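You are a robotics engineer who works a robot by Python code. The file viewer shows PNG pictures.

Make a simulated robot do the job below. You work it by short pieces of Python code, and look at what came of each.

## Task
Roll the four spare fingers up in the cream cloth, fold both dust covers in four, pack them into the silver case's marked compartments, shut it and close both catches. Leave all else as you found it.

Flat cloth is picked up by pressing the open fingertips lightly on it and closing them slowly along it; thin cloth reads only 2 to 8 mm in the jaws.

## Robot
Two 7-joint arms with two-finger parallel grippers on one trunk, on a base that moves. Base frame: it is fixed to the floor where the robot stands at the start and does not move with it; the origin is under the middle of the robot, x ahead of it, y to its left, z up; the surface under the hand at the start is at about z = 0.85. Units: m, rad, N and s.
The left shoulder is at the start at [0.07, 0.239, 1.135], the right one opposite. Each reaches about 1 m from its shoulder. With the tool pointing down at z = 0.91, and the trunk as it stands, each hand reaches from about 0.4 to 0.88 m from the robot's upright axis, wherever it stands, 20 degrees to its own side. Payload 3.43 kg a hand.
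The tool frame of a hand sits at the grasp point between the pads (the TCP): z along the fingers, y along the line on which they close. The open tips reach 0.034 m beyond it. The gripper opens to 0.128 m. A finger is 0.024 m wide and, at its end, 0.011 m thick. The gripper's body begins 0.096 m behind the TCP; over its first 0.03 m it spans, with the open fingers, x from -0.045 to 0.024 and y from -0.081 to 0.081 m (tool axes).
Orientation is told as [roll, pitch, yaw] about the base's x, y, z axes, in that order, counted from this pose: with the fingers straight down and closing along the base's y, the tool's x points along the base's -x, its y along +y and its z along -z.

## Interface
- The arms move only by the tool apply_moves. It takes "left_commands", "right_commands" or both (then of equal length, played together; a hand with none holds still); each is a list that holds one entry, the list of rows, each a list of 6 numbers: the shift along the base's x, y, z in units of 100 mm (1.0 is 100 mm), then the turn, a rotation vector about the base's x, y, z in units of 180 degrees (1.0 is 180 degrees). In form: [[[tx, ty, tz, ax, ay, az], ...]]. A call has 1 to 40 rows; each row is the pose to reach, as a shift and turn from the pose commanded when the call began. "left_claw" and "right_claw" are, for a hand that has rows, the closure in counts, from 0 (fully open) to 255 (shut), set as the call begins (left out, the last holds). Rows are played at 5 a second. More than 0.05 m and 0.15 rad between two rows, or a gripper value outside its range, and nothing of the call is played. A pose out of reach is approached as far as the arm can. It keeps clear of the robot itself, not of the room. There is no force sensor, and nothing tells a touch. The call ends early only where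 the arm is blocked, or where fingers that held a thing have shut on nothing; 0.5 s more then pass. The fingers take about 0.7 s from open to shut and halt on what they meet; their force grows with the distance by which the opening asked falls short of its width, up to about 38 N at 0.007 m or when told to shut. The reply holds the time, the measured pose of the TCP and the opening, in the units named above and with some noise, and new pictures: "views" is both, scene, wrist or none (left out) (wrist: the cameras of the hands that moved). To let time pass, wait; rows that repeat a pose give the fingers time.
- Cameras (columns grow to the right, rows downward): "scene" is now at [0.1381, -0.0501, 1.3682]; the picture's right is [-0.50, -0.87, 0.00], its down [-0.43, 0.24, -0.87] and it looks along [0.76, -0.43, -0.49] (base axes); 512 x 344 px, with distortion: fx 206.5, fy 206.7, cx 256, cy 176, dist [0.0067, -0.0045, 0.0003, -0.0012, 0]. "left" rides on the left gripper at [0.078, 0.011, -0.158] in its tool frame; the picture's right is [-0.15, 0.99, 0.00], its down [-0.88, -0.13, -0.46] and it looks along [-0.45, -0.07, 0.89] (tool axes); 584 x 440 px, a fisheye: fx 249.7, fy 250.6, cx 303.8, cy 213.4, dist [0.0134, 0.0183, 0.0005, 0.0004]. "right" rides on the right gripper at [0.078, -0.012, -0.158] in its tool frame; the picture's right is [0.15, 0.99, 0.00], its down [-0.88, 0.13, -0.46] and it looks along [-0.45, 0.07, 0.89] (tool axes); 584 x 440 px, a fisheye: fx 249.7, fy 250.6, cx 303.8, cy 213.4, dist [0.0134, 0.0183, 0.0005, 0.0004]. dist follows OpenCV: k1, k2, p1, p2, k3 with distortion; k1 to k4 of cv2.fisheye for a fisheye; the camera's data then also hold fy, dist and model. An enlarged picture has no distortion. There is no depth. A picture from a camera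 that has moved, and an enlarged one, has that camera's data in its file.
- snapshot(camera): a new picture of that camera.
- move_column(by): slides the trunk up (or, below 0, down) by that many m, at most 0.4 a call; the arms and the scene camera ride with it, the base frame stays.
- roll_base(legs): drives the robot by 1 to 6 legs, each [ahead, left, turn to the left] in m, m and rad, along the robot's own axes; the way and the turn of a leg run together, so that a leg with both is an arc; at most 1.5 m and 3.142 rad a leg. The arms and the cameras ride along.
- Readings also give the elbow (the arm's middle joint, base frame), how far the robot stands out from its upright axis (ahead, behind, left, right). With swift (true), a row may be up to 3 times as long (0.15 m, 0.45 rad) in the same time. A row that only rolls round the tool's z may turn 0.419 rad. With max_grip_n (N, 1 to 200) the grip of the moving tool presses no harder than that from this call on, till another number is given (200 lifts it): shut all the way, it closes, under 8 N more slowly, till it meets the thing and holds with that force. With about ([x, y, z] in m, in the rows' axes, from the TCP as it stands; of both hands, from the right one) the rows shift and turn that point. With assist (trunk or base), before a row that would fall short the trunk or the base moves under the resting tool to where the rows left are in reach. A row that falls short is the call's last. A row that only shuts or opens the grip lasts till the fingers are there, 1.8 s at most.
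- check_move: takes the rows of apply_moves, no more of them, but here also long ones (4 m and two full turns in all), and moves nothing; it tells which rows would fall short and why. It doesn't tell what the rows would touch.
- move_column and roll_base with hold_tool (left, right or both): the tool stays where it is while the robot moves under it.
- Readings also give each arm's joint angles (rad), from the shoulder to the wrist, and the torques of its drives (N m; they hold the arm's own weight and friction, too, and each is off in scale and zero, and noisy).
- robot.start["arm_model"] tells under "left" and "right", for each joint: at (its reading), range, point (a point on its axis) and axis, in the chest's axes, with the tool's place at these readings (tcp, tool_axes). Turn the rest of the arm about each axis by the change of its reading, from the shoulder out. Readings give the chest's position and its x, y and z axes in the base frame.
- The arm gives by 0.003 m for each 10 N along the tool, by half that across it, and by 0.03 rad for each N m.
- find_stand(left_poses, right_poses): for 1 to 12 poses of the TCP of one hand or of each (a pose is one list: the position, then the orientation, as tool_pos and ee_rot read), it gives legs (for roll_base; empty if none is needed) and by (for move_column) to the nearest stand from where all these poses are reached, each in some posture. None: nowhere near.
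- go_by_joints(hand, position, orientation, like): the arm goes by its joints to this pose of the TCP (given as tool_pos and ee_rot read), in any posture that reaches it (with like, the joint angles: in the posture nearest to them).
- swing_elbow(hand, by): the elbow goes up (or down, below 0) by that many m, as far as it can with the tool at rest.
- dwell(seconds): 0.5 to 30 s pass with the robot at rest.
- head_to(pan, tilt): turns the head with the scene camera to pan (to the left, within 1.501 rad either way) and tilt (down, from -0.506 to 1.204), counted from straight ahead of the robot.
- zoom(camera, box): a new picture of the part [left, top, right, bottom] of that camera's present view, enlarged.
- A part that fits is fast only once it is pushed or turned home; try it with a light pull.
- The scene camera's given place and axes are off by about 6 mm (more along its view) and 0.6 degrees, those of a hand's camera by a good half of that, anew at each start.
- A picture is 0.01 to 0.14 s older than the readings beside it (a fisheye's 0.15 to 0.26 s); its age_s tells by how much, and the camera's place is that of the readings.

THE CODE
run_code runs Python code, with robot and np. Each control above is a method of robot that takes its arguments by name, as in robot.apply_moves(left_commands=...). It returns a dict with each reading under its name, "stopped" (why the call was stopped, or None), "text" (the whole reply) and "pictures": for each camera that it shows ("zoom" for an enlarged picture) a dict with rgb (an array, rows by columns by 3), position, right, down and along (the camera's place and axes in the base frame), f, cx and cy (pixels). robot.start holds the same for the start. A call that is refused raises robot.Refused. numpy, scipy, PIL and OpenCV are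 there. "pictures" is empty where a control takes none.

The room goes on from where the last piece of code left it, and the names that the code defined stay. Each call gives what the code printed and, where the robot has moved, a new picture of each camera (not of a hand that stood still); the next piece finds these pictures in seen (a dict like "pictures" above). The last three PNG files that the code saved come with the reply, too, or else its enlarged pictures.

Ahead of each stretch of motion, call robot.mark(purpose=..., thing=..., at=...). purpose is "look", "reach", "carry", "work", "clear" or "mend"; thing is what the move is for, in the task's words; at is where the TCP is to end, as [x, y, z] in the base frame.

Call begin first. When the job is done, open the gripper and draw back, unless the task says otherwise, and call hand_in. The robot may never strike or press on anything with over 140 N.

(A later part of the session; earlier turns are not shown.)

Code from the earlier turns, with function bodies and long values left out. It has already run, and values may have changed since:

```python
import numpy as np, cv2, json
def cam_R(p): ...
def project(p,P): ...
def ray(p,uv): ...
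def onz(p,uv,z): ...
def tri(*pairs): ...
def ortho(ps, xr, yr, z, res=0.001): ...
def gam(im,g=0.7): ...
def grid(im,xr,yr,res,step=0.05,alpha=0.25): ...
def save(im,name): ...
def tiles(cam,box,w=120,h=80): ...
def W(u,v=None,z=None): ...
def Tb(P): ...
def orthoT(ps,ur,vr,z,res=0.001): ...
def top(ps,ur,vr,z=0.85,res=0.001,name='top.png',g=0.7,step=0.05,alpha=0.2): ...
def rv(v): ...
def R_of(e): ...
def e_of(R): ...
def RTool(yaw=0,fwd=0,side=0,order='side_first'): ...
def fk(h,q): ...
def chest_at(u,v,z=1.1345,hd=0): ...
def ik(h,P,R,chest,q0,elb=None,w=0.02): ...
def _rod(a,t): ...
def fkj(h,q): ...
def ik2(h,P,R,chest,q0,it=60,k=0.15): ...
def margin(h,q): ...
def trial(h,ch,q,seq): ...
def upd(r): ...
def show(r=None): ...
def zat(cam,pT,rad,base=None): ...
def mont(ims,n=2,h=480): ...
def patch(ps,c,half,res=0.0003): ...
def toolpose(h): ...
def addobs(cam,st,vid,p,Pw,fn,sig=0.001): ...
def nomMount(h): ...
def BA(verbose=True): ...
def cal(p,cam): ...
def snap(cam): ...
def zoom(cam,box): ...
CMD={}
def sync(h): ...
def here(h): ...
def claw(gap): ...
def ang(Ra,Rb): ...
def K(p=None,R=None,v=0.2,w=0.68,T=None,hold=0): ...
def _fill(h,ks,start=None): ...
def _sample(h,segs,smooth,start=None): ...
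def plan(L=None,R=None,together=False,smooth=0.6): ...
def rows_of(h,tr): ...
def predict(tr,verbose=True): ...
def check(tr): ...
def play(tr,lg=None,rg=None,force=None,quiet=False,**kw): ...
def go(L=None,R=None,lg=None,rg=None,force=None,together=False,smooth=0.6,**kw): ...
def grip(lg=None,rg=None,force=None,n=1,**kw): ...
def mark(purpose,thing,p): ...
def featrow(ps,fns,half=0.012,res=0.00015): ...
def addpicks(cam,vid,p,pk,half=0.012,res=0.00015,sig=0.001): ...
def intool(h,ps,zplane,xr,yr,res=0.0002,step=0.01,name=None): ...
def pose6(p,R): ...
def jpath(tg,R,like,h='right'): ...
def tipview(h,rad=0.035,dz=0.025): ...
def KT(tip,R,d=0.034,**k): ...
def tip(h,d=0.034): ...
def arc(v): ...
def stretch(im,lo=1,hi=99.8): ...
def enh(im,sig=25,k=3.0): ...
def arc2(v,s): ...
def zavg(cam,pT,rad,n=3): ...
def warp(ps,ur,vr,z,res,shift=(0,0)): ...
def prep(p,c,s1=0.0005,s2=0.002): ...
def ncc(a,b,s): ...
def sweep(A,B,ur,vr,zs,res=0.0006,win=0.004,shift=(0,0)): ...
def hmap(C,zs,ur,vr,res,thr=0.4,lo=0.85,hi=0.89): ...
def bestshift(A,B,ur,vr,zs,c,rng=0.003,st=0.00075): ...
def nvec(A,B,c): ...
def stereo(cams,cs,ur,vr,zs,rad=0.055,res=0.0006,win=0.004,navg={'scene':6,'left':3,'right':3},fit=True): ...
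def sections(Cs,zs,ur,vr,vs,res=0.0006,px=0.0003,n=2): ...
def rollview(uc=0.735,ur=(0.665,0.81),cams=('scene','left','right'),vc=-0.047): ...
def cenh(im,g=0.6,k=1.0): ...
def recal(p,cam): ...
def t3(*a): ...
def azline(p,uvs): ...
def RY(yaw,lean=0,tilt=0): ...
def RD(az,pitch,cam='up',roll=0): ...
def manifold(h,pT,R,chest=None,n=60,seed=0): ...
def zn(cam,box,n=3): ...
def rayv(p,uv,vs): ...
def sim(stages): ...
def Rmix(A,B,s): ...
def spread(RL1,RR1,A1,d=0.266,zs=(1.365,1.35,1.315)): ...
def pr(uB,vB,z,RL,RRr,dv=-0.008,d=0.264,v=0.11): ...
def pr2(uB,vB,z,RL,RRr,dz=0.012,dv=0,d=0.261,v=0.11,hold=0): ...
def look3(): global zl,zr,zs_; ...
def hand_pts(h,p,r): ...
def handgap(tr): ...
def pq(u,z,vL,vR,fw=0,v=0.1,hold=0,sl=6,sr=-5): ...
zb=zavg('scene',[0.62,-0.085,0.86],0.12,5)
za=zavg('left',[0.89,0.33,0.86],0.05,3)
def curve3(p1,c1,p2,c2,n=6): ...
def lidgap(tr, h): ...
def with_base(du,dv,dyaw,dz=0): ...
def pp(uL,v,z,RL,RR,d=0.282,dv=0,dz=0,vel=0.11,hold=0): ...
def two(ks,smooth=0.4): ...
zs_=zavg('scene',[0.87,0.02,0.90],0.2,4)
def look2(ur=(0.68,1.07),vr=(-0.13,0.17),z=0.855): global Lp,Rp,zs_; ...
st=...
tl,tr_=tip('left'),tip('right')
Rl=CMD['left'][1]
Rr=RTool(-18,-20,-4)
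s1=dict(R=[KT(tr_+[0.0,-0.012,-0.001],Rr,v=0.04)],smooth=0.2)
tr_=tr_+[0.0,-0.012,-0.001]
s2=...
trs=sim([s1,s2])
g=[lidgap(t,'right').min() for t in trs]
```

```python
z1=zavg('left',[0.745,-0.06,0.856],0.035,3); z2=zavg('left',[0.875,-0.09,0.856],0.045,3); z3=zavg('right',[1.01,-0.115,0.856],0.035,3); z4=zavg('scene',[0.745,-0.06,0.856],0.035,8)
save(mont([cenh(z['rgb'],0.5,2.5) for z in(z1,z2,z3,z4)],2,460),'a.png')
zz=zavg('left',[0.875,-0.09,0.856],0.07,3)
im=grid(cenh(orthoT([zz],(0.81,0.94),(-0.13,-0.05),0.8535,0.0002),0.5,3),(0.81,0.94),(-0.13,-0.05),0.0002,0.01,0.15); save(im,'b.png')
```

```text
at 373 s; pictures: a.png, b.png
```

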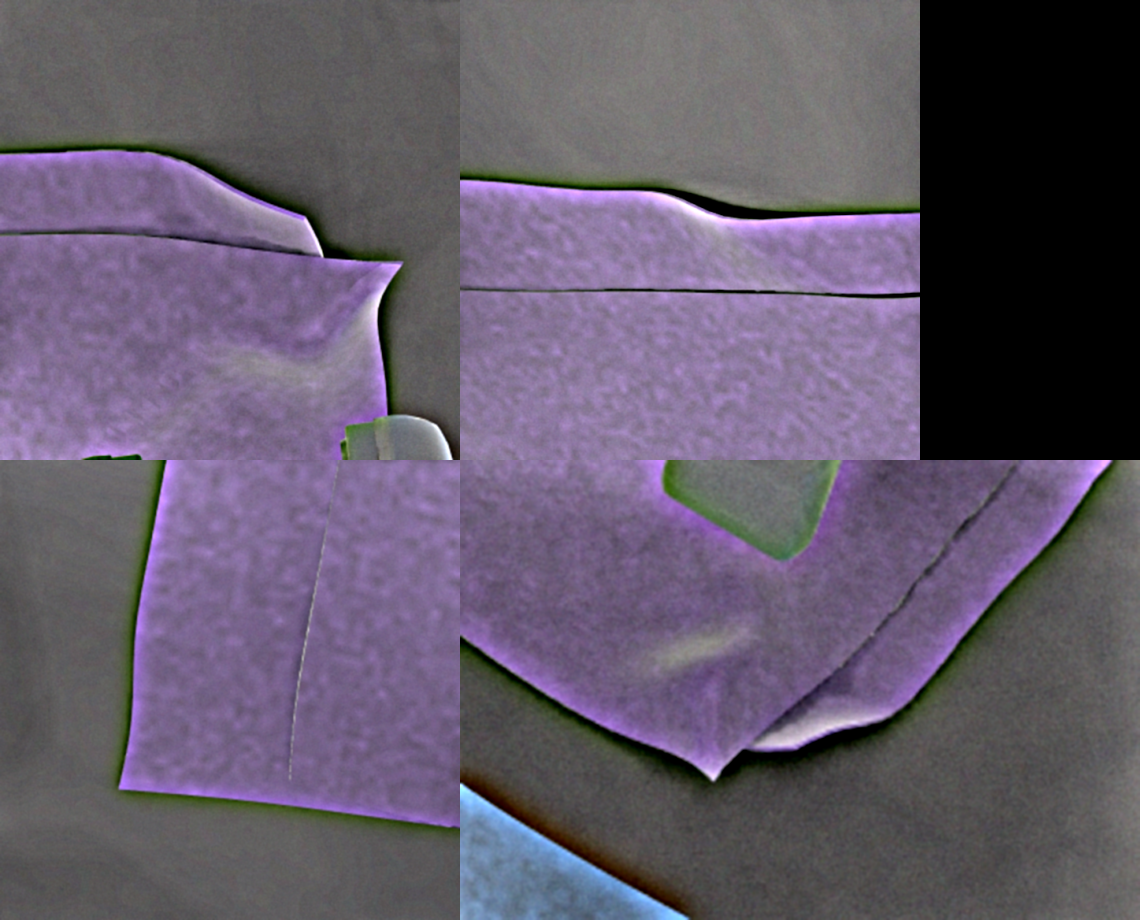

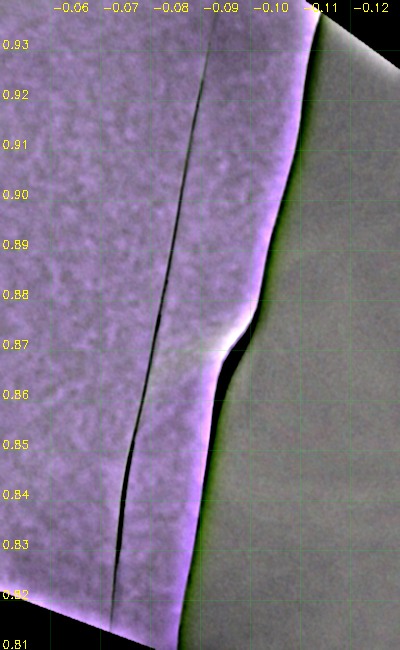

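View /workdir/runs/start0/a.png

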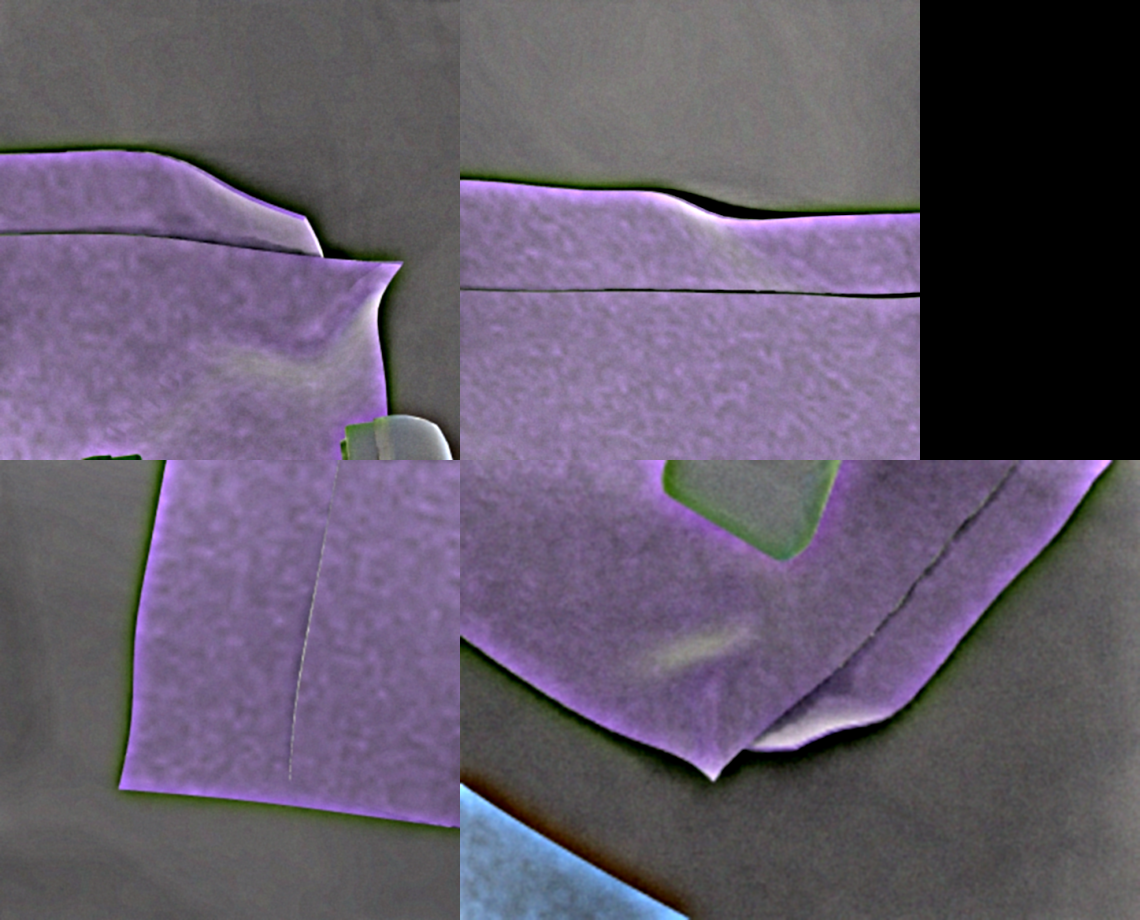

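```python
RLp=RTool(80,0,4); RRp=RTool(80,0,0)@rv([0,np.radians(-5),0])
print(Tb(RRp[:,2]),Tb(RRp[:,1]),Tb(RLp[:,1]))
RLp=RY(80,0,-4); RRp=RY(80,0,5); print(Tb(RRp[:,2]),Tb(RRp[:,1]),Tb(RLp[:,2]))
pL=np.array([0.897,0.090]); pR=np.array([0.875,-0.0875])
st0=dict(L=[KT([0.78,0.06,0.94],RY(84,0,-6),v=0.15),KT([*pL,0.885],RLp,v=0.15)],R=[KT([0.98,-0.105,0.94],RTool(25,-10,-6),T=1.0),KT([*pR,0.88],RRp)],together=False)
trs=sim([st0]); print(handgap(trs[0]).min(),lidgap(trs[0],'right').min())
```

```text
[ 0.0151  0.0858 -0.9962] [-0.9848  0.1736  0.    ] [-0.9848  0.1732 -0.0121]
[ 0.0151  0.0858 -0.9962] [-0.9848  0.1736  0.    ] [-0.0121 -0.0687 -0.9976]
0 l rows 16 err 0.000 margin 0.54(q3) elb vmax 0.30 zmin 1.24 q [ 1.55  0.43 -1.83  1.14 -1.41  1.3  -1.27]
0 r rows 16 err 0.000 margin 0.51(q2) elb vmax -0.39 zmin 1.21 q [ 1.48  0.19 -1.72  1.3   1.54 -1.3  -0.07]
   arms min dist 0.132  tips dist 0.179..0.278
0.032 0.022
at 373 s; pictures: none, as the robot has not moved
```

```python
mark('reach','purple dust cover: centre line',[0.886,0.0,0.885])
play(trs[0],lg=0.05,rg=0.05)
z1=zat('left',[*pL,0.86],0.05); z2=zat('right',[*pR,0.855],0.05); z3=zavg('scene',[0.89,0.09,0.86],0.06,4)
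i1=intool('left',[z1],0.857,(-0.03,0.04),(-0.045,0.045),0.0002); i2=intool('right',[z2],0.852,(-0.03,0.04),(-0.045,0.045),0.0002)
save(mont([cenh(i1,0.8,2),cenh(i2,0.8,2),cenh(z3['rgb'],0.5,1.5)],3,400),'a.png')
```

```text
l at [0.8974 0.0939 0.9178] err mm [ 0.   1.6 -1.1] 0.009 gap 0.0505 elb [0.6  0.23 1.26] q [ 1.59  0.42 -1.94  1.15 -1.33  1.23 -1.28] t 376.2
r at [ 0.8732 -0.0886  0.9137] err mm [-1.3  1.9 -0.2] 0.002 gap 0.0498 elb [ 0.76 -0.42  1.24] q [ 1.53  0.18 -1.82  1.31  1.6  -1.23 -0.06] t 376.2
at 376 s; pictures: scene, right, left, a.png
```

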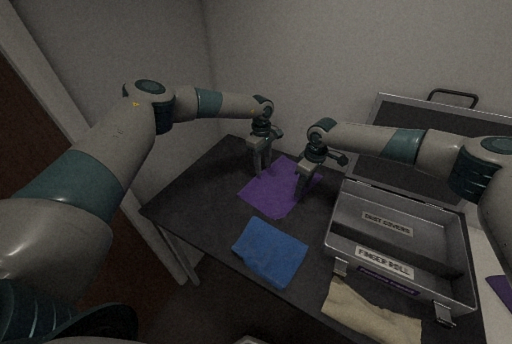

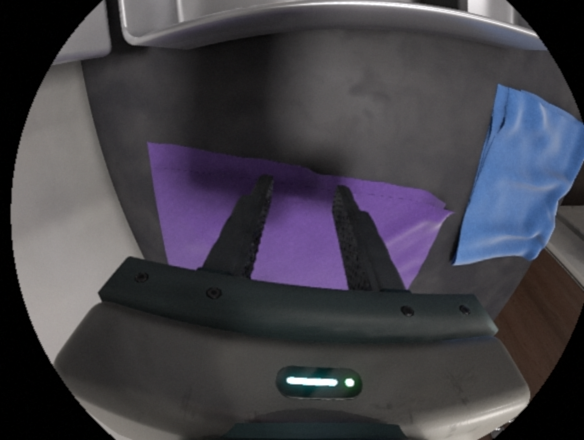

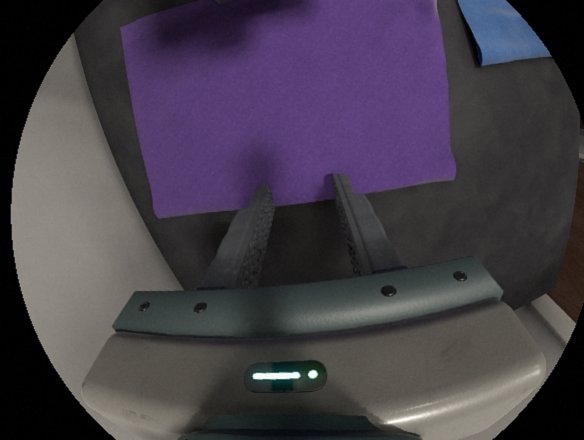

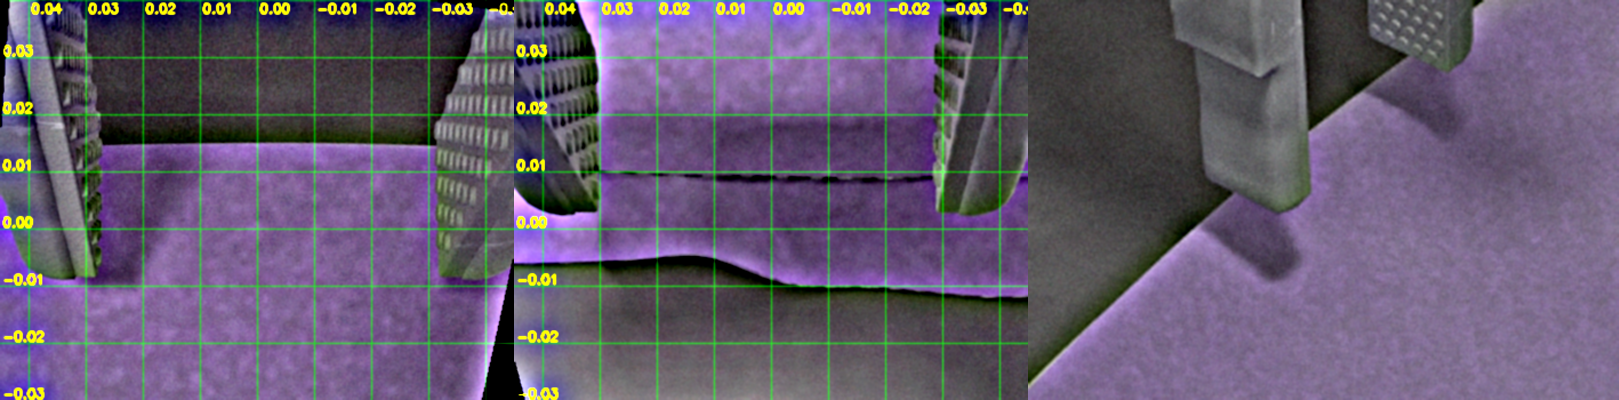

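```python
pR=np.array([0.8755,-0.0885])
go(L=[KT([*pL,0.8495],RLp,v=0.05)],R=[KT([*pR,0.849],RRp,v=0.05)],together=True,smooth=0.3)
grip(lg=0,rg=0,force=20)
z1=tipview('left',0.06); z2=tipview('right',0.06)
save(mont([cenh(z1['rgb'],0.55,1),cenh(z2['rgb'],0.55,1)],3,500),'a.png')
```

```text
l at [0.8974 0.0941 0.8857] err mm [-0.   1.8  2.3] 0.009 gap 0.0502 elb [0.6  0.23 1.24] q [ 1.54  0.41 -1.94  1.11 -1.35  1.19 -1.29] t 377.7
r at [ 0.8739 -0.0892  0.887 ] err mm [-1.1  2.2  4.1] 0.004 gap 0.0498 elb [ 0.76 -0.42  1.22] q [ 1.49  0.17 -1.83  1.28  1.57 -1.2  -0.07] t 377.7
l at [0.8978 0.0936 0.8856] err mm [0.4 1.2 2.2] 0.003 gap 0.0106 elb [0.6  0.22 1.24] q [ 1.54  0.4  -1.94  1.11 -1.35  1.19 -1.3 ] t 380.2
r at [ 0.8747 -0.0893  0.887 ] err mm [-0.3  2.1  4.1] 0.010 gap 0.0092 elb [ 0.76 -0.42  1.22] q [ 1.49  0.16 -1.83  1.27  1.57 -1.21 -0.07] t 380.2
at 380 s; pictures: scene, right, left, a.png
```

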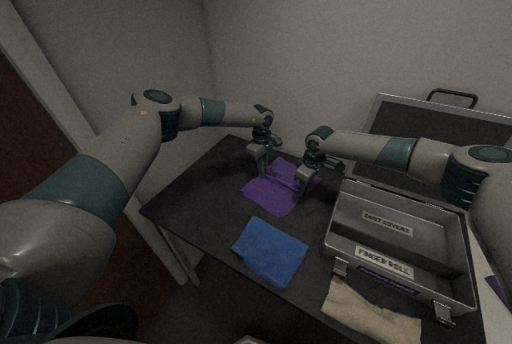

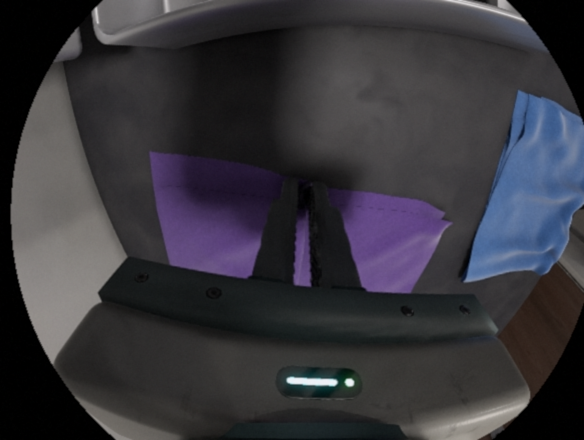

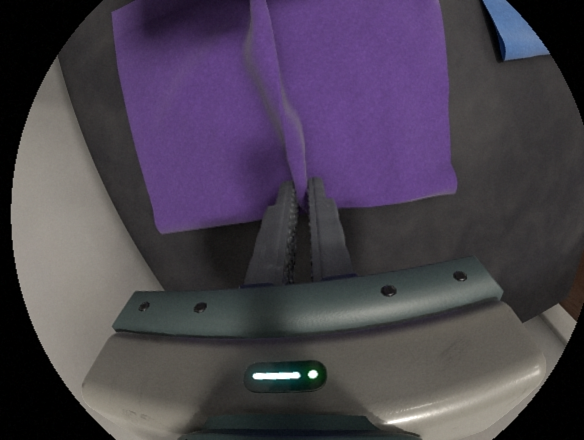

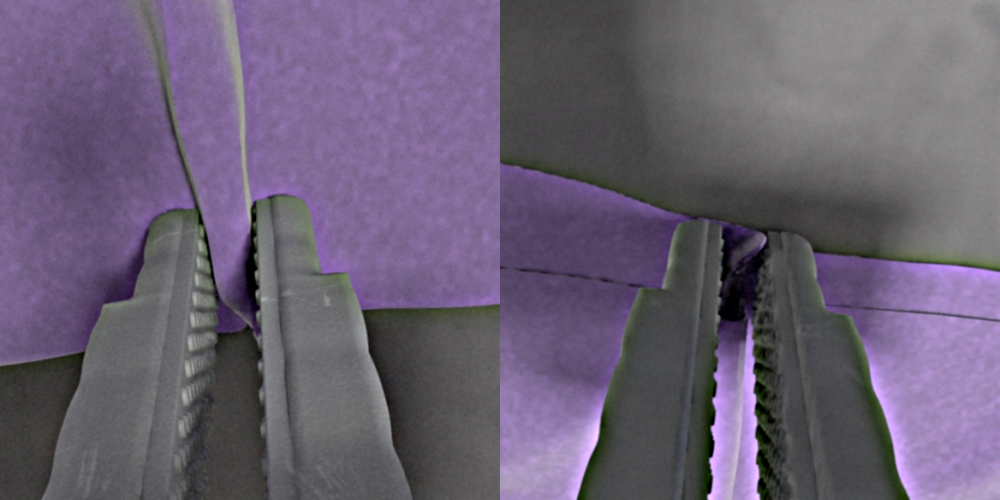

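```python
mark('work','purple dust cover: second fold',[0.945,0.0,1.04])
st=dict(L=[KT([*pL,0.854],RLp,T=0.3,hold=0.4),KT([0.903,0.091,0.90],RLp,v=0.08),KT([0.945,0.092,1.008],RTool(90,-8,5),v=0.1)],
        R=[KT([*pR,0.854],RRp,T=0.3,hold=0.4),KT([0.884,-0.089,0.90],RRp,v=0.08),KT([0.945,-0.090,1.008],RTool(90,-8,-5),v=0.1)],smooth=0.3)
trs=sim([st]); print(handgap(trs[0]).min(),lidgap(trs[0],'right').min())
assert lidgap(trs[0],'right').min()>0.012
play(trs[0])
z1=zavg('scene',[0.94,0.0,0.93],0.14,3); z2=zn('right',[230,100,380,250],1); z3=zn('left',[170,0,440,280],1)
save(mont([cenh(z1['rgb'],0.5,1),cenh(z2['rgb'],0.55,1),cenh(z3['rgb'],0.6,1)],3,500),'a.png')
```

```text
0 l rows 15 err 0.000 margin 0.63(q3) elb vmax 0.24 zmin 1.23 q [ 1.68  0.43 -1.77  1.12 -1.4   1.32 -1.12]
0 r rows 15 err 0.000 margin 0.57(q2) elb vmax -0.42 zmin 1.21 q [ 1.64  0.18 -1.66  1.18  1.56 -1.39 -0.36]
   arms min dist 0.133  tips dist 0.180..0.182
0.058 0.084
l at [0.9406 0.0964 1.0411] err mm [ 0.3  1.5 -0.4] 0.006 gap 0.0106 elb [0.59 0.24 1.32] q [ 1.74  0.44 -1.87  1.15 -1.32  1.26 -1.12] t 384.1
r at [ 0.9397 -0.0909  1.0417] err mm [-0.6  2.1  0.2] 0.006 gap 0.0089 elb [ 0.76 -0.42  1.31] q [ 1.69  0.17 -1.75  1.2   1.63 -1.34 -0.33] t 384.1
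at 385 s; pictures: scene, right, left, a.png
```

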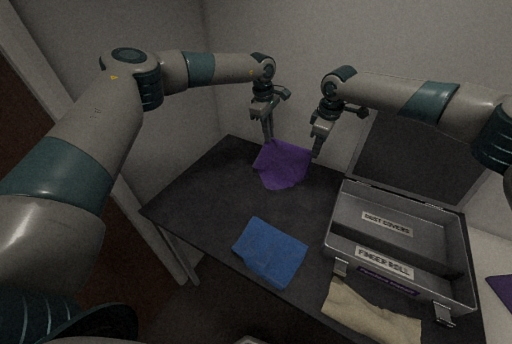

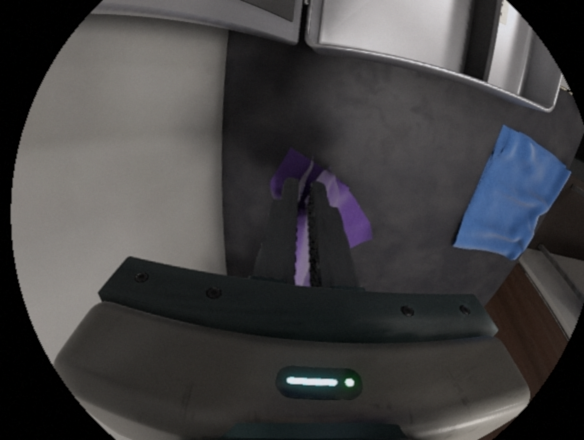

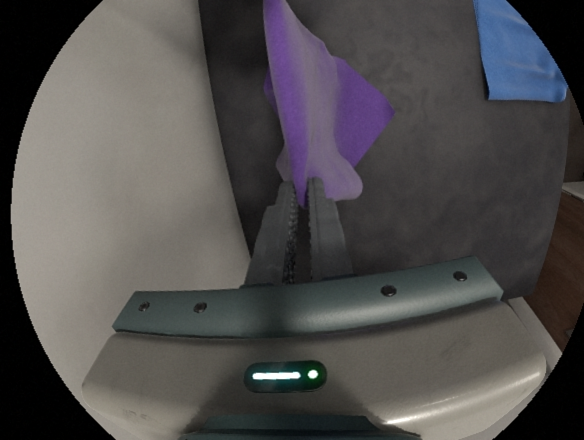

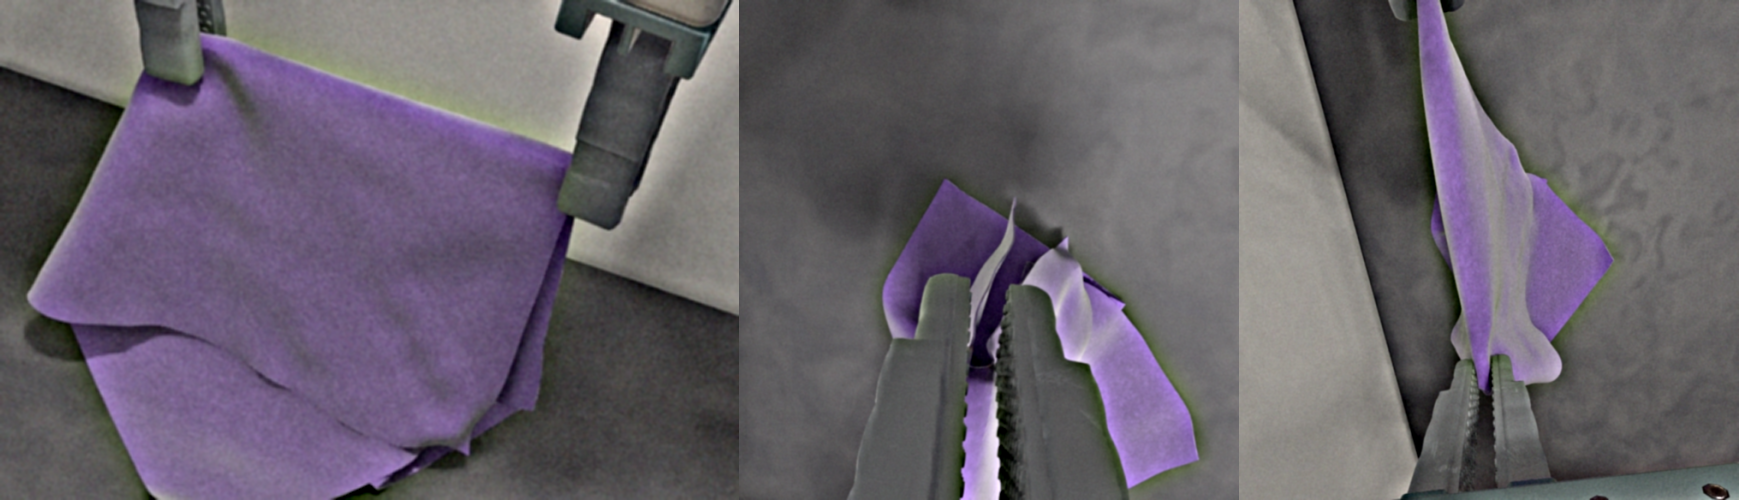

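```python
z1=zavg('scene',[0.90,-0.02,0.88],0.11,6); z2=zn('right',[255,135,390,265],3); z3=zn('left',[250,20,410,220],2)
save(mont([cenh(z1['rgb'],0.5,1.5),cenh(z2['rgb'],0.5,1.5)],2,750),'a.png')
im=top([z2],(0.80,1.02),(-0.14,0.06),0.853,0.0004,None,g=0.5); im2=top([z1],(0.80,1.02),(-0.14,0.06),0.853,0.0004,None,g=0.5); im3=top([z3],(0.80,1.02),(-0.14,0.06),0.853,0.0004,None,g=0.5)
save(mont([im,im2,im3],3,550),'b.png')
```

```text
at 385 s; pictures: a.png, b.png
```

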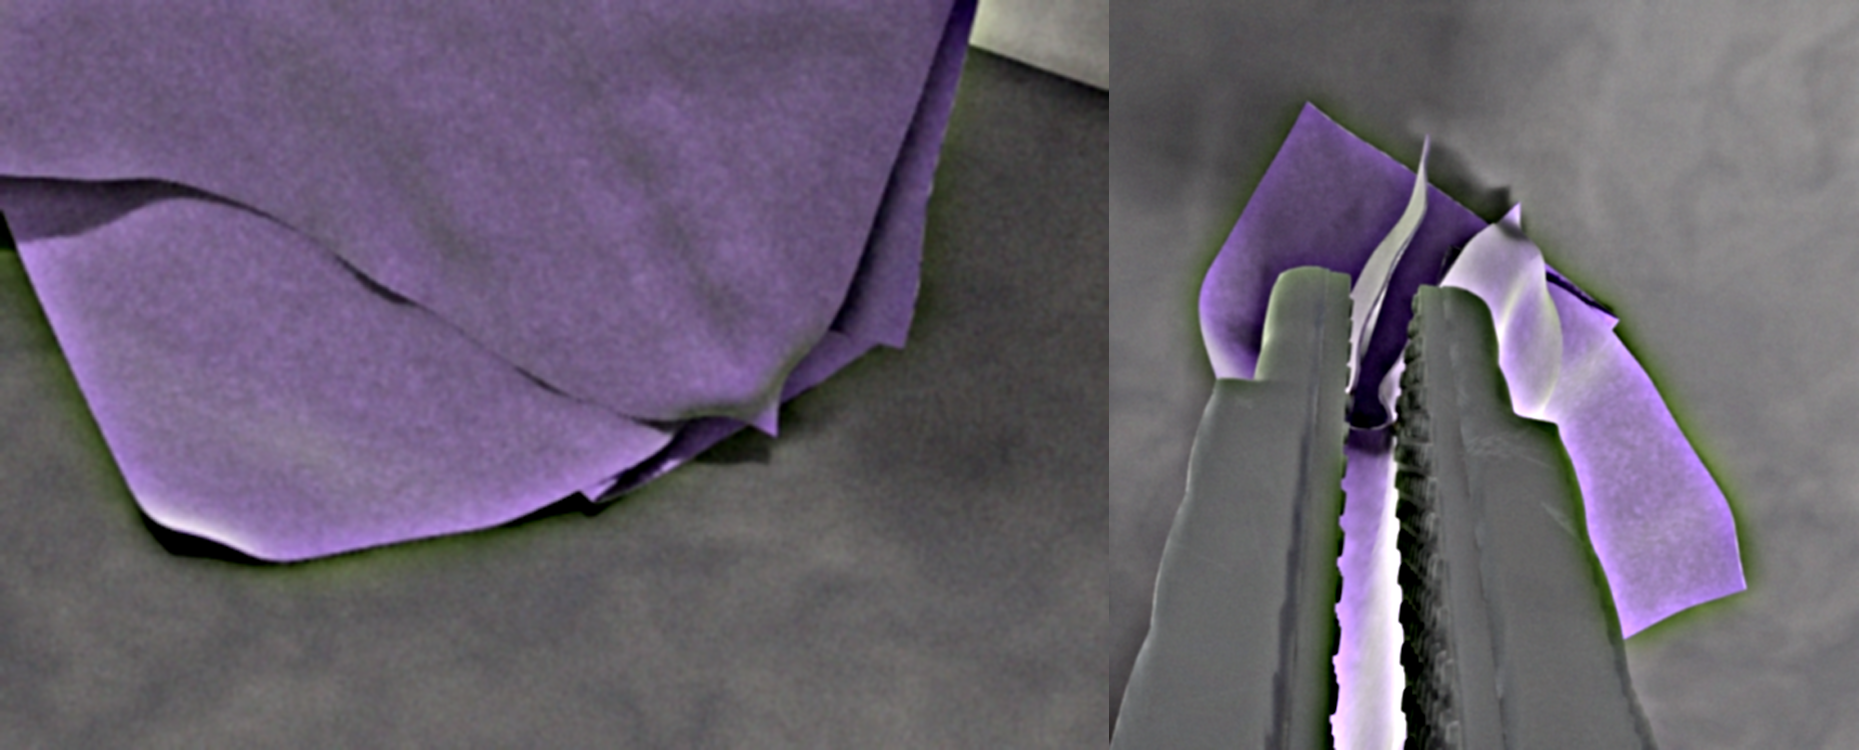

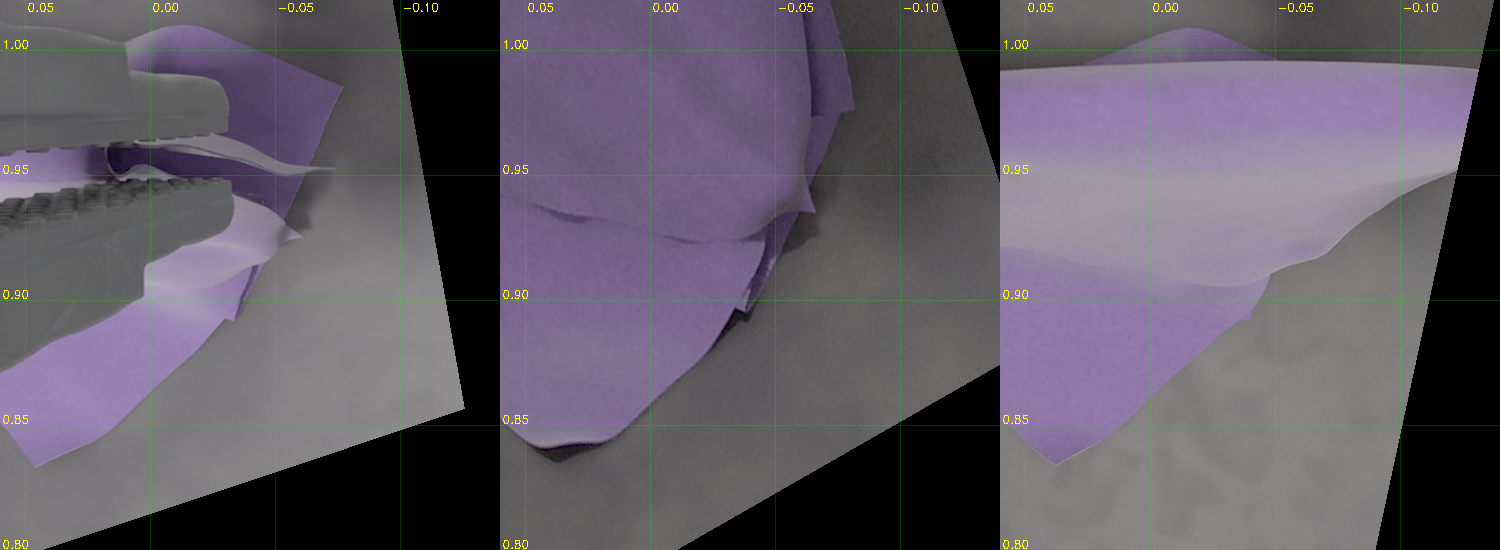

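```python
a=584/750
D_=Tb(onz(z2,(200*a,102*a),0.8512)); e1=Tb(onz(z2,(300*a,172*a),0.8512)); e2=Tb(onz(z2,(140*a,200*a),0.8512))
az1=np.degrees(np.arctan2(*(e1-D_)[[1,0]])); az2=np.degrees(np.arctan2(*(e2-D_)[[1,0]])); azD=(az1+az2)/2; print(D_,az1,az2,azD)
RD_=RTool(azD-180,0,0); pD=D_[:2]+0.004*np.array([np.cos(np.radians(azD)),np.sin(np.radians(azD))])
s1=dict(R=[KT([0.945,-0.03,0.945],RTool(85,-8,-25),v=0.08)],smooth=0.4)
s2=dict(R=[KT([0.945,-0.03,0.947],RTool(85,-8,-25),T=0.4),KT([0.94,-0.085,0.965],RTool(60,-10,-18),v=0.12),KT([0.95,-0.095,0.94],RTool(-10,-12,-8)),KT([*pD,0.875],RD_,v=0.1)],smooth=0.4)
trs=sim([s1,s2]); print([lidgap(t,'right').min() for t in trs],handgap(trs[0]).min())
c0=dict(CMD); CMD['right']=trs[0]['right'][-1]; print(handgap(trs[1])); CMD.update(c0); print(lidgap(trs[1],'right'))
```

```text
[ 0.9852 -0.0765  0.8512] 154.90336023384043 65.9443331421301 110.42384668798528
0 r rows 8 err 0.000 margin 0.58(q2) elb vmax -0.42 zmin 1.22 q [ 1.48  0.24 -1.62  1.23  1.55 -1.02 -0.32]
1 r rows 25 err 0.000 margin 0.19(q2) elb vmax -0.26 zmin 1.19 q [ 1.4  -0.21 -1.52  0.26  1.45 -1.43  1.9 ]
[np.float64(0.063), np.float64(0.041)] 0.063
[0.09  0.09  0.09  0.095 0.097 0.094 0.087 0.079 0.072 0.067 0.064 0.064 0.067 0.072 0.073 0.072 0.07  0.058 0.048 0.04  0.036 0.034 0.036 0.04  0.041]
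[0.063 0.063 0.065 0.061 0.054 0.047 0.047 0.049 0.049 0.045 0.042 0.041 0.043 0.047 0.054 0.06  0.063 0.067 0.071 0.073 0.076 0.079 0.082 0.085 0.085]
at 385 s; pictures: none, as the robot has not moved
```

```python
s2b=dict(R=s2['R']+[KT([*pD,0.8485],RD_)],smooth=0.4)
t_=sim([dict(R=s1['R']+s2b['R'],smooth=0.4)])
print(check(t_[0]))
```

```text
0 r rows 30 err 0.003 margin 0.07(q4) elb vmax -0.23 zmin 1.18 q [ 1.37 -0.28 -1.53  0.11  1.46 -1.38  1.81]
right hand would fall short: row 29, 30 (row 29: the arm is stretched; short by 0.008 m and 0.017 rad; the last pose is in reach with the trunk moved by -0.05 m; with assist the robot looks for a place from which the rows are in reach)
at 385 s; pictures: scene
```

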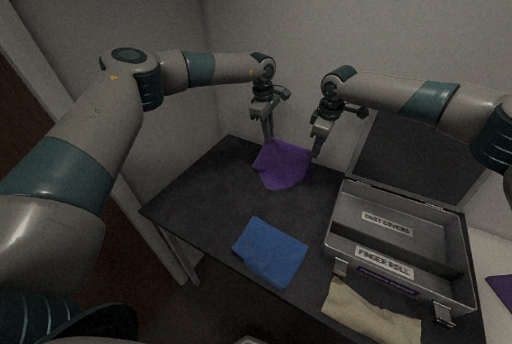

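```python
mark('mend','purple dust cover: far corner, to refold',[*pD,0.883])
trs=sim([s1]); play(trs[0])
r=upd(robot.move_column(by=-0.07,hold_tool='both'))
for h in('left','right'):
    P,R=toolpose(h); print(h,(Tb(P-CMD[h][0])*1000).round(1),round(ang(R,CMD[h][1]),3))
trs=sim([s2]); print(check(trs[0]))
play(trs[0],rg=0.040,force=200)
zr=zat('right',[*pD,0.855],0.05)
im=intool('right',[zr],0.8512,(-0.04,0.03),(-0.035,0.035),0.00012)
save(mont([cenh(zr['rgb'],0.6,1),im],2,560),'b.png')
```

```text
0 r rows 8 err 0.000 margin 0.58(q2) elb vmax -0.42 zmin 1.22 q [ 1.48  0.24 -1.62  1.23  1.55 -1.02 -0.32]
r at [ 0.9396 -0.0425  0.9753] err mm [-1.1  1.9 -0.2] 0.004 gap 0.0089 elb [ 0.76 -0.45  1.24] q [ 1.51  0.24 -1.67  1.25  1.58 -0.99 -0.3 ] t 387.1
left [0.1 1.5 0.1] 0.005
right [-1.2  2.   1. ] 0.004
0 r rows 25 err 0.000 margin 0.27(q2) elb vmax -0.29 zmin 1.17 q [ 1.52 -0.13 -1.63  0.46  1.6  -1.5   2.01]
every row is in reach
r at [ 0.9844 -0.0696  0.9089] err mm [ 0.6  3.2 -0.1] 0.008 gap 0.0399 elb [ 0.72 -0.29  1.18] q [ 1.55 -0.13 -1.74  0.47  1.72 -1.47  2.01] t 395.1
at 395 s; pictures: scene, right, b.png
```

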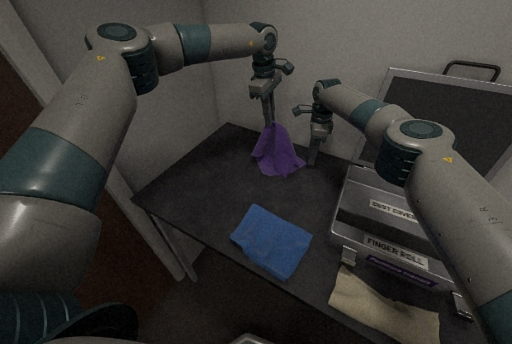

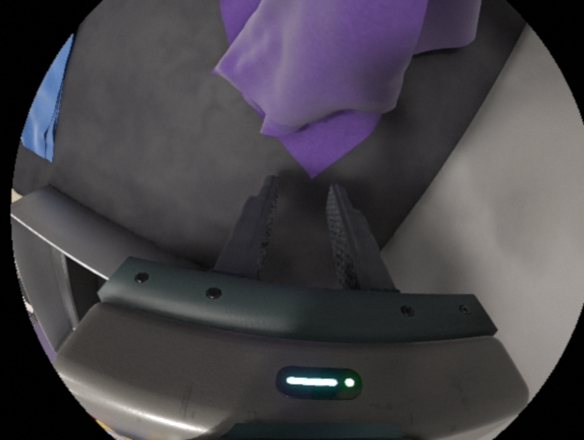

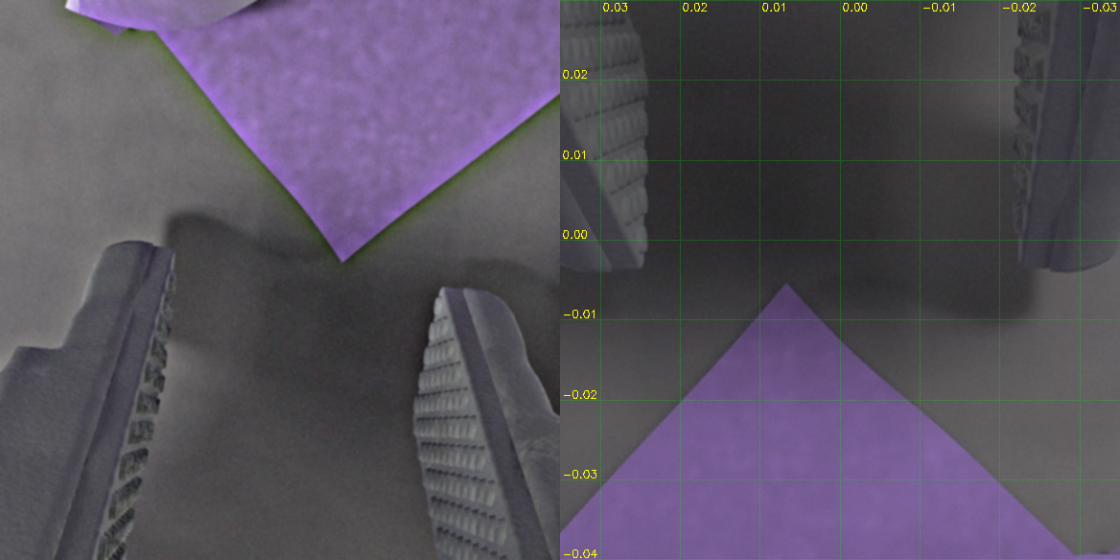

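```python
pD2=pD+[0.0028,0.0112]
tr=plan(R=[KT([*pD2,0.862],RD_,v=0.05),KT([*pD2,0.849],RD_,v=0.04)],smooth=0.3); t=check(tr); print(t)
assert 'every row' in t
play(tr)
za=tipview('right',0.035)
grip(rg=0,force=25)
zb=tipview('right',0.035); zs_=zavg('scene',[0.87,0.04,0.86],0.08,5)
save(mont([cenh(za['rgb'],0.55,1),cenh(zb['rgb'],0.55,1),cenh(zs_['rgb'],0.55,1)],3,450),'b.png')
```

```text
right hand would fall short: row 3, 4, 5 (row 3: the arm is stretched; short by 0.005 m and 0.0 rad; the last pose is in reach with the trunk moved by -0.05 m; with assist the robot looks for a place from which the rows are in reach)
Traceback (most recent call last):
  File "code177", line 3, in <module>
    assert 'every row' in t
           ^^^^^^^^^^^^^^^^
AssertionError
at 395 s; pictures: scene
```

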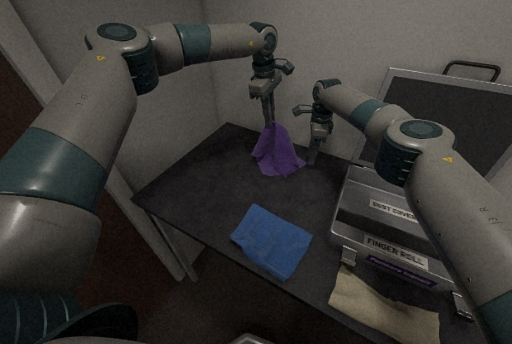

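```python
r=upd(robot.roll_base(legs=[[0.03,0,0]],hold_tool='both')); print(r['stopped'])
for h in('left','right'):
    P,R=toolpose(h); print(h,(Tb(P-CMD[h][0])*1000).round(1),round(ang(R,CMD[h][1]),3))
zr=zat('right',[*pD,0.855],0.05)
im=intool('right',[zr],0.8512,(-0.04,0.03),(-0.035,0.035),0.00012); save(im,'b.png')
tr=plan(R=[KT([*pD2,0.862],RD_,v=0.05),KT([*pD2,0.849],RD_,v=0.04)],smooth=0.3); print(check(tr))
```

```text
None
left [-1.5  2.1  0.1] 0.003
right [-1.6  2.1  0.6] 0.005
every row is in reach
at 397 s; pictures: scene, b.png
```

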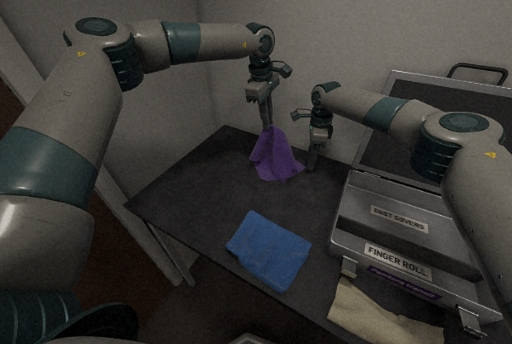

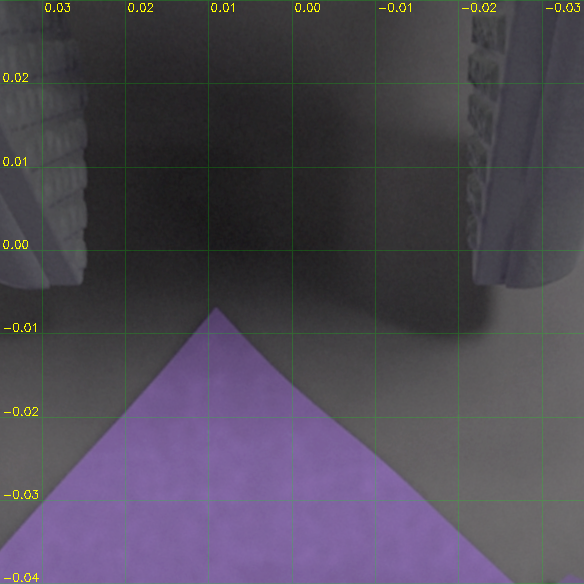

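```python
for h in('left','right'):
    P,R=toolpose(h); CMD[h]=(np.array([P[0],P[1],CMD[h][0][2]]),CMD[h][1])
pD2=tip('right')[:2]+[0.0042,0.0131]
go(R=[KT([*pD2,0.864],RD_,v=0.05),KT([*pD2,0.849],RD_,v=0.04)],smooth=0.3)
za=tipview('right',0.035)
grip(rg=0,force=25)
zb=tipview('right',0.035); zs_=zavg('scene',[0.87,0.04,0.86],0.08,5)
save(mont([cenh(za['rgb'],0.55,1),cenh(zb['rgb'],0.55,1),cenh(zs_['rgb'],0.55,1)],3,450),'b.png')
```

```text
r at [ 0.987  -0.0574  0.885 ] err mm [0.6 0.2 2. ] 0.006 gap 0.0399 elb [ 0.76 -0.31  1.17] q [ 1.55 -0.06 -1.81  0.69  1.74 -1.4   2.16] t 398.5
r at [ 0.9871 -0.0573  0.885 ] err mm [0.6 0.3 2. ] 0.004 gap 0.0017 elb [ 0.76 -0.31  1.17] q [ 1.55 -0.06 -1.81  0.69  1.74 -1.4   2.16] t 400.7
at 401 s; pictures: scene, right, b.png
```

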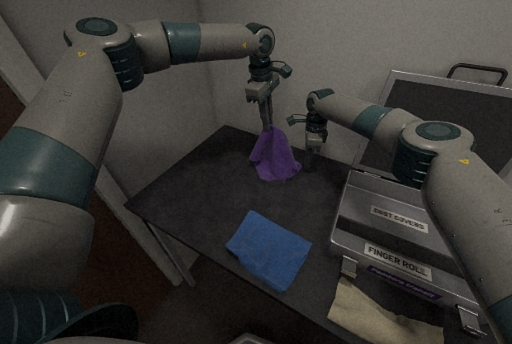

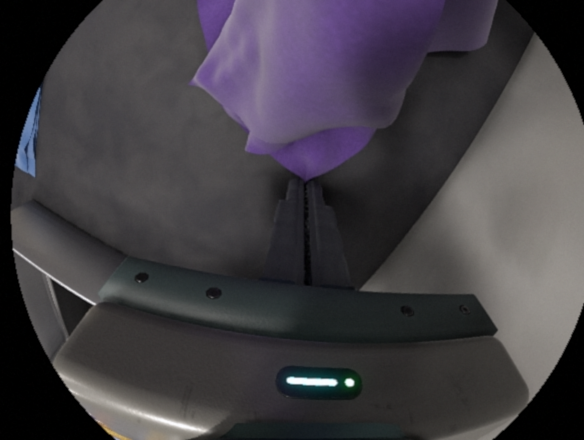

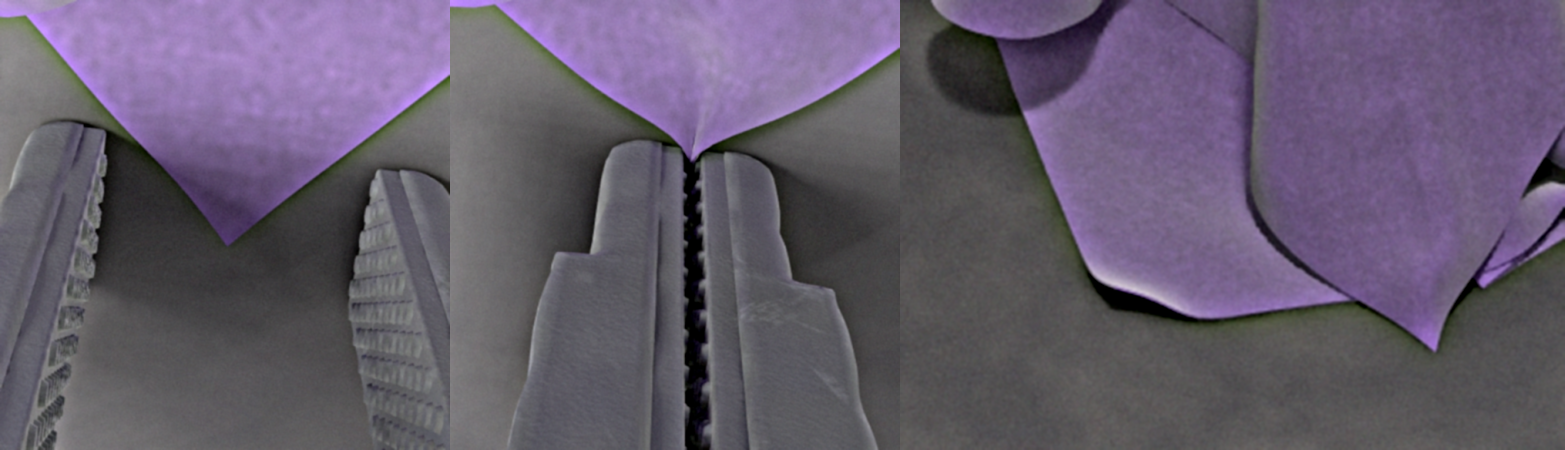

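```python
s1=dict(L=[KT([0.995,0.14,0.895],RTool(55,-14,3),v=0.12)],R=[KT([*(pD2+[0,-0.005]),0.862],RTool(-55,-10,-10))],smooth=0.4)
s2=dict(L=[KT([0.995,0.14,0.897],RTool(55,-14,3),T=0.4),KT([0.97,0.14,0.965],RTool(40,-10,3),v=0.12),KT([0.85,0.08,0.945],RTool(5,0,0)),KT([0.825,0.047,0.895],RTool(-8,0,0),v=0.1)],smooth=0.4)
trs=sim([s1,s2]); print(handgap(trs[0]).min()); c0=dict(CMD); CMD['right']=trs[0]['right'][-1]; print(handgap(trs[1])); CMD.update(c0)
```

```text
0 l rows 8 err 0.000 margin 0.68(q6) elb vmax 0.26 zmin 1.21 q [ 1.64  0.48 -1.82  1.12 -1.48  1.16 -1.75]
0 r rows 8 err 0.000 margin 0.34(q2) elb vmax -0.31 zmin 1.17 q [ 1.56  0.17 -1.74  1.16  1.53 -1.18  2.17]
   arms min dist 0.106  tips dist 0.201..0.222
1 l rows 15 err 0.000 margin 0.55(q6) elb vmax 0.29 zmin 1.21 q [ 1.67  0.55 -1.78  1.67 -1.5   1.41 -2.39]
0.039
[ 0.074  0.074  0.076  0.085  0.1    0.109  0.087  0.059  0.039  0.028  0.012 -0.001  0.001  0.005  0.006]
at 401 s; pictures: none, as the robot has not moved
```

```python
s1=dict(L=[KT([0.995,0.14,0.895],RTool(55,-14,3),v=0.12)],R=[KT([*(pD2+[0,-0.008]),0.862],RTool(-65,0,-15))],smooth=0.4)
trs=sim([s1,s2]); g1=handgap(trs[0]).min(); c0=dict(CMD); CMD['right']=trs[0]['right'][-1]; g2=handgap(trs[1]).min(); CMD.update(c0); print(g1,g2,lidgap(trs[0],'right').min())
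assert min(g1,g2)>0.025
mark('mend','purple dust cover: near corner, to refold',[0.825,0.047,0.929])
play(trs[0]); play(trs[1],lg=0.040,force=200)
zl=zat('left',[0.835,0.042,0.858],0.045); zs_=zavg('scene',[0.84,0.04,0.86],0.05,6)
save(mont([cenh(zl['rgb'],0.55,1),cenh(zs_['rgb'],0.55,1)],2,600),'b.png')
```

```text
0 l rows 8 err 0.000 margin 0.68(q6) elb vmax 0.26 zmin 1.21 q [ 1.64  0.48 -1.82  1.12 -1.48  1.16 -1.75]
0 r rows 8 err 0.000 margin 0.34(q2) elb vmax -0.31 zmin 1.16 q [ 1.51  0.17 -1.64  0.99  1.71 -1.24  2.13]
   arms min dist 0.118  tips dist 0.203..0.222
1 l rows 15 err 0.000 margin 0.55(q6) elb vmax 0.29 zmin 1.21 q [ 1.67  0.55 -1.78  1.67 -1.5   1.41 -2.39]
0.039 0.04 0.016
l at [0.9876 0.1418 0.9272] err mm [ 0.8 -0.  -0.7] 0.006 gap 0.0106 elb [0.61 0.26 1.22] q [ 1.67  0.48 -1.88  1.14 -1.43  1.12 -1.75] t 403.4
r at [ 0.9866 -0.0748  0.8946] err mm [ 0.2 -0.4 -0.2] 0.004 gap 0.0017 elb [ 0.79 -0.41  1.17] q [ 1.55  0.17 -1.73  1.01  1.78 -1.2   2.14] t 403.4
l at [0.8252 0.046  0.9292] err mm [ 0.2 -1.   0.2] 0.002 gap 0.0406 elb [0.59 0.28 1.24] q [ 1.74  0.55 -1.87  1.69 -1.46  1.34 -2.38] t 407.1
at 407 s; pictures: scene, right, left, b.png
```

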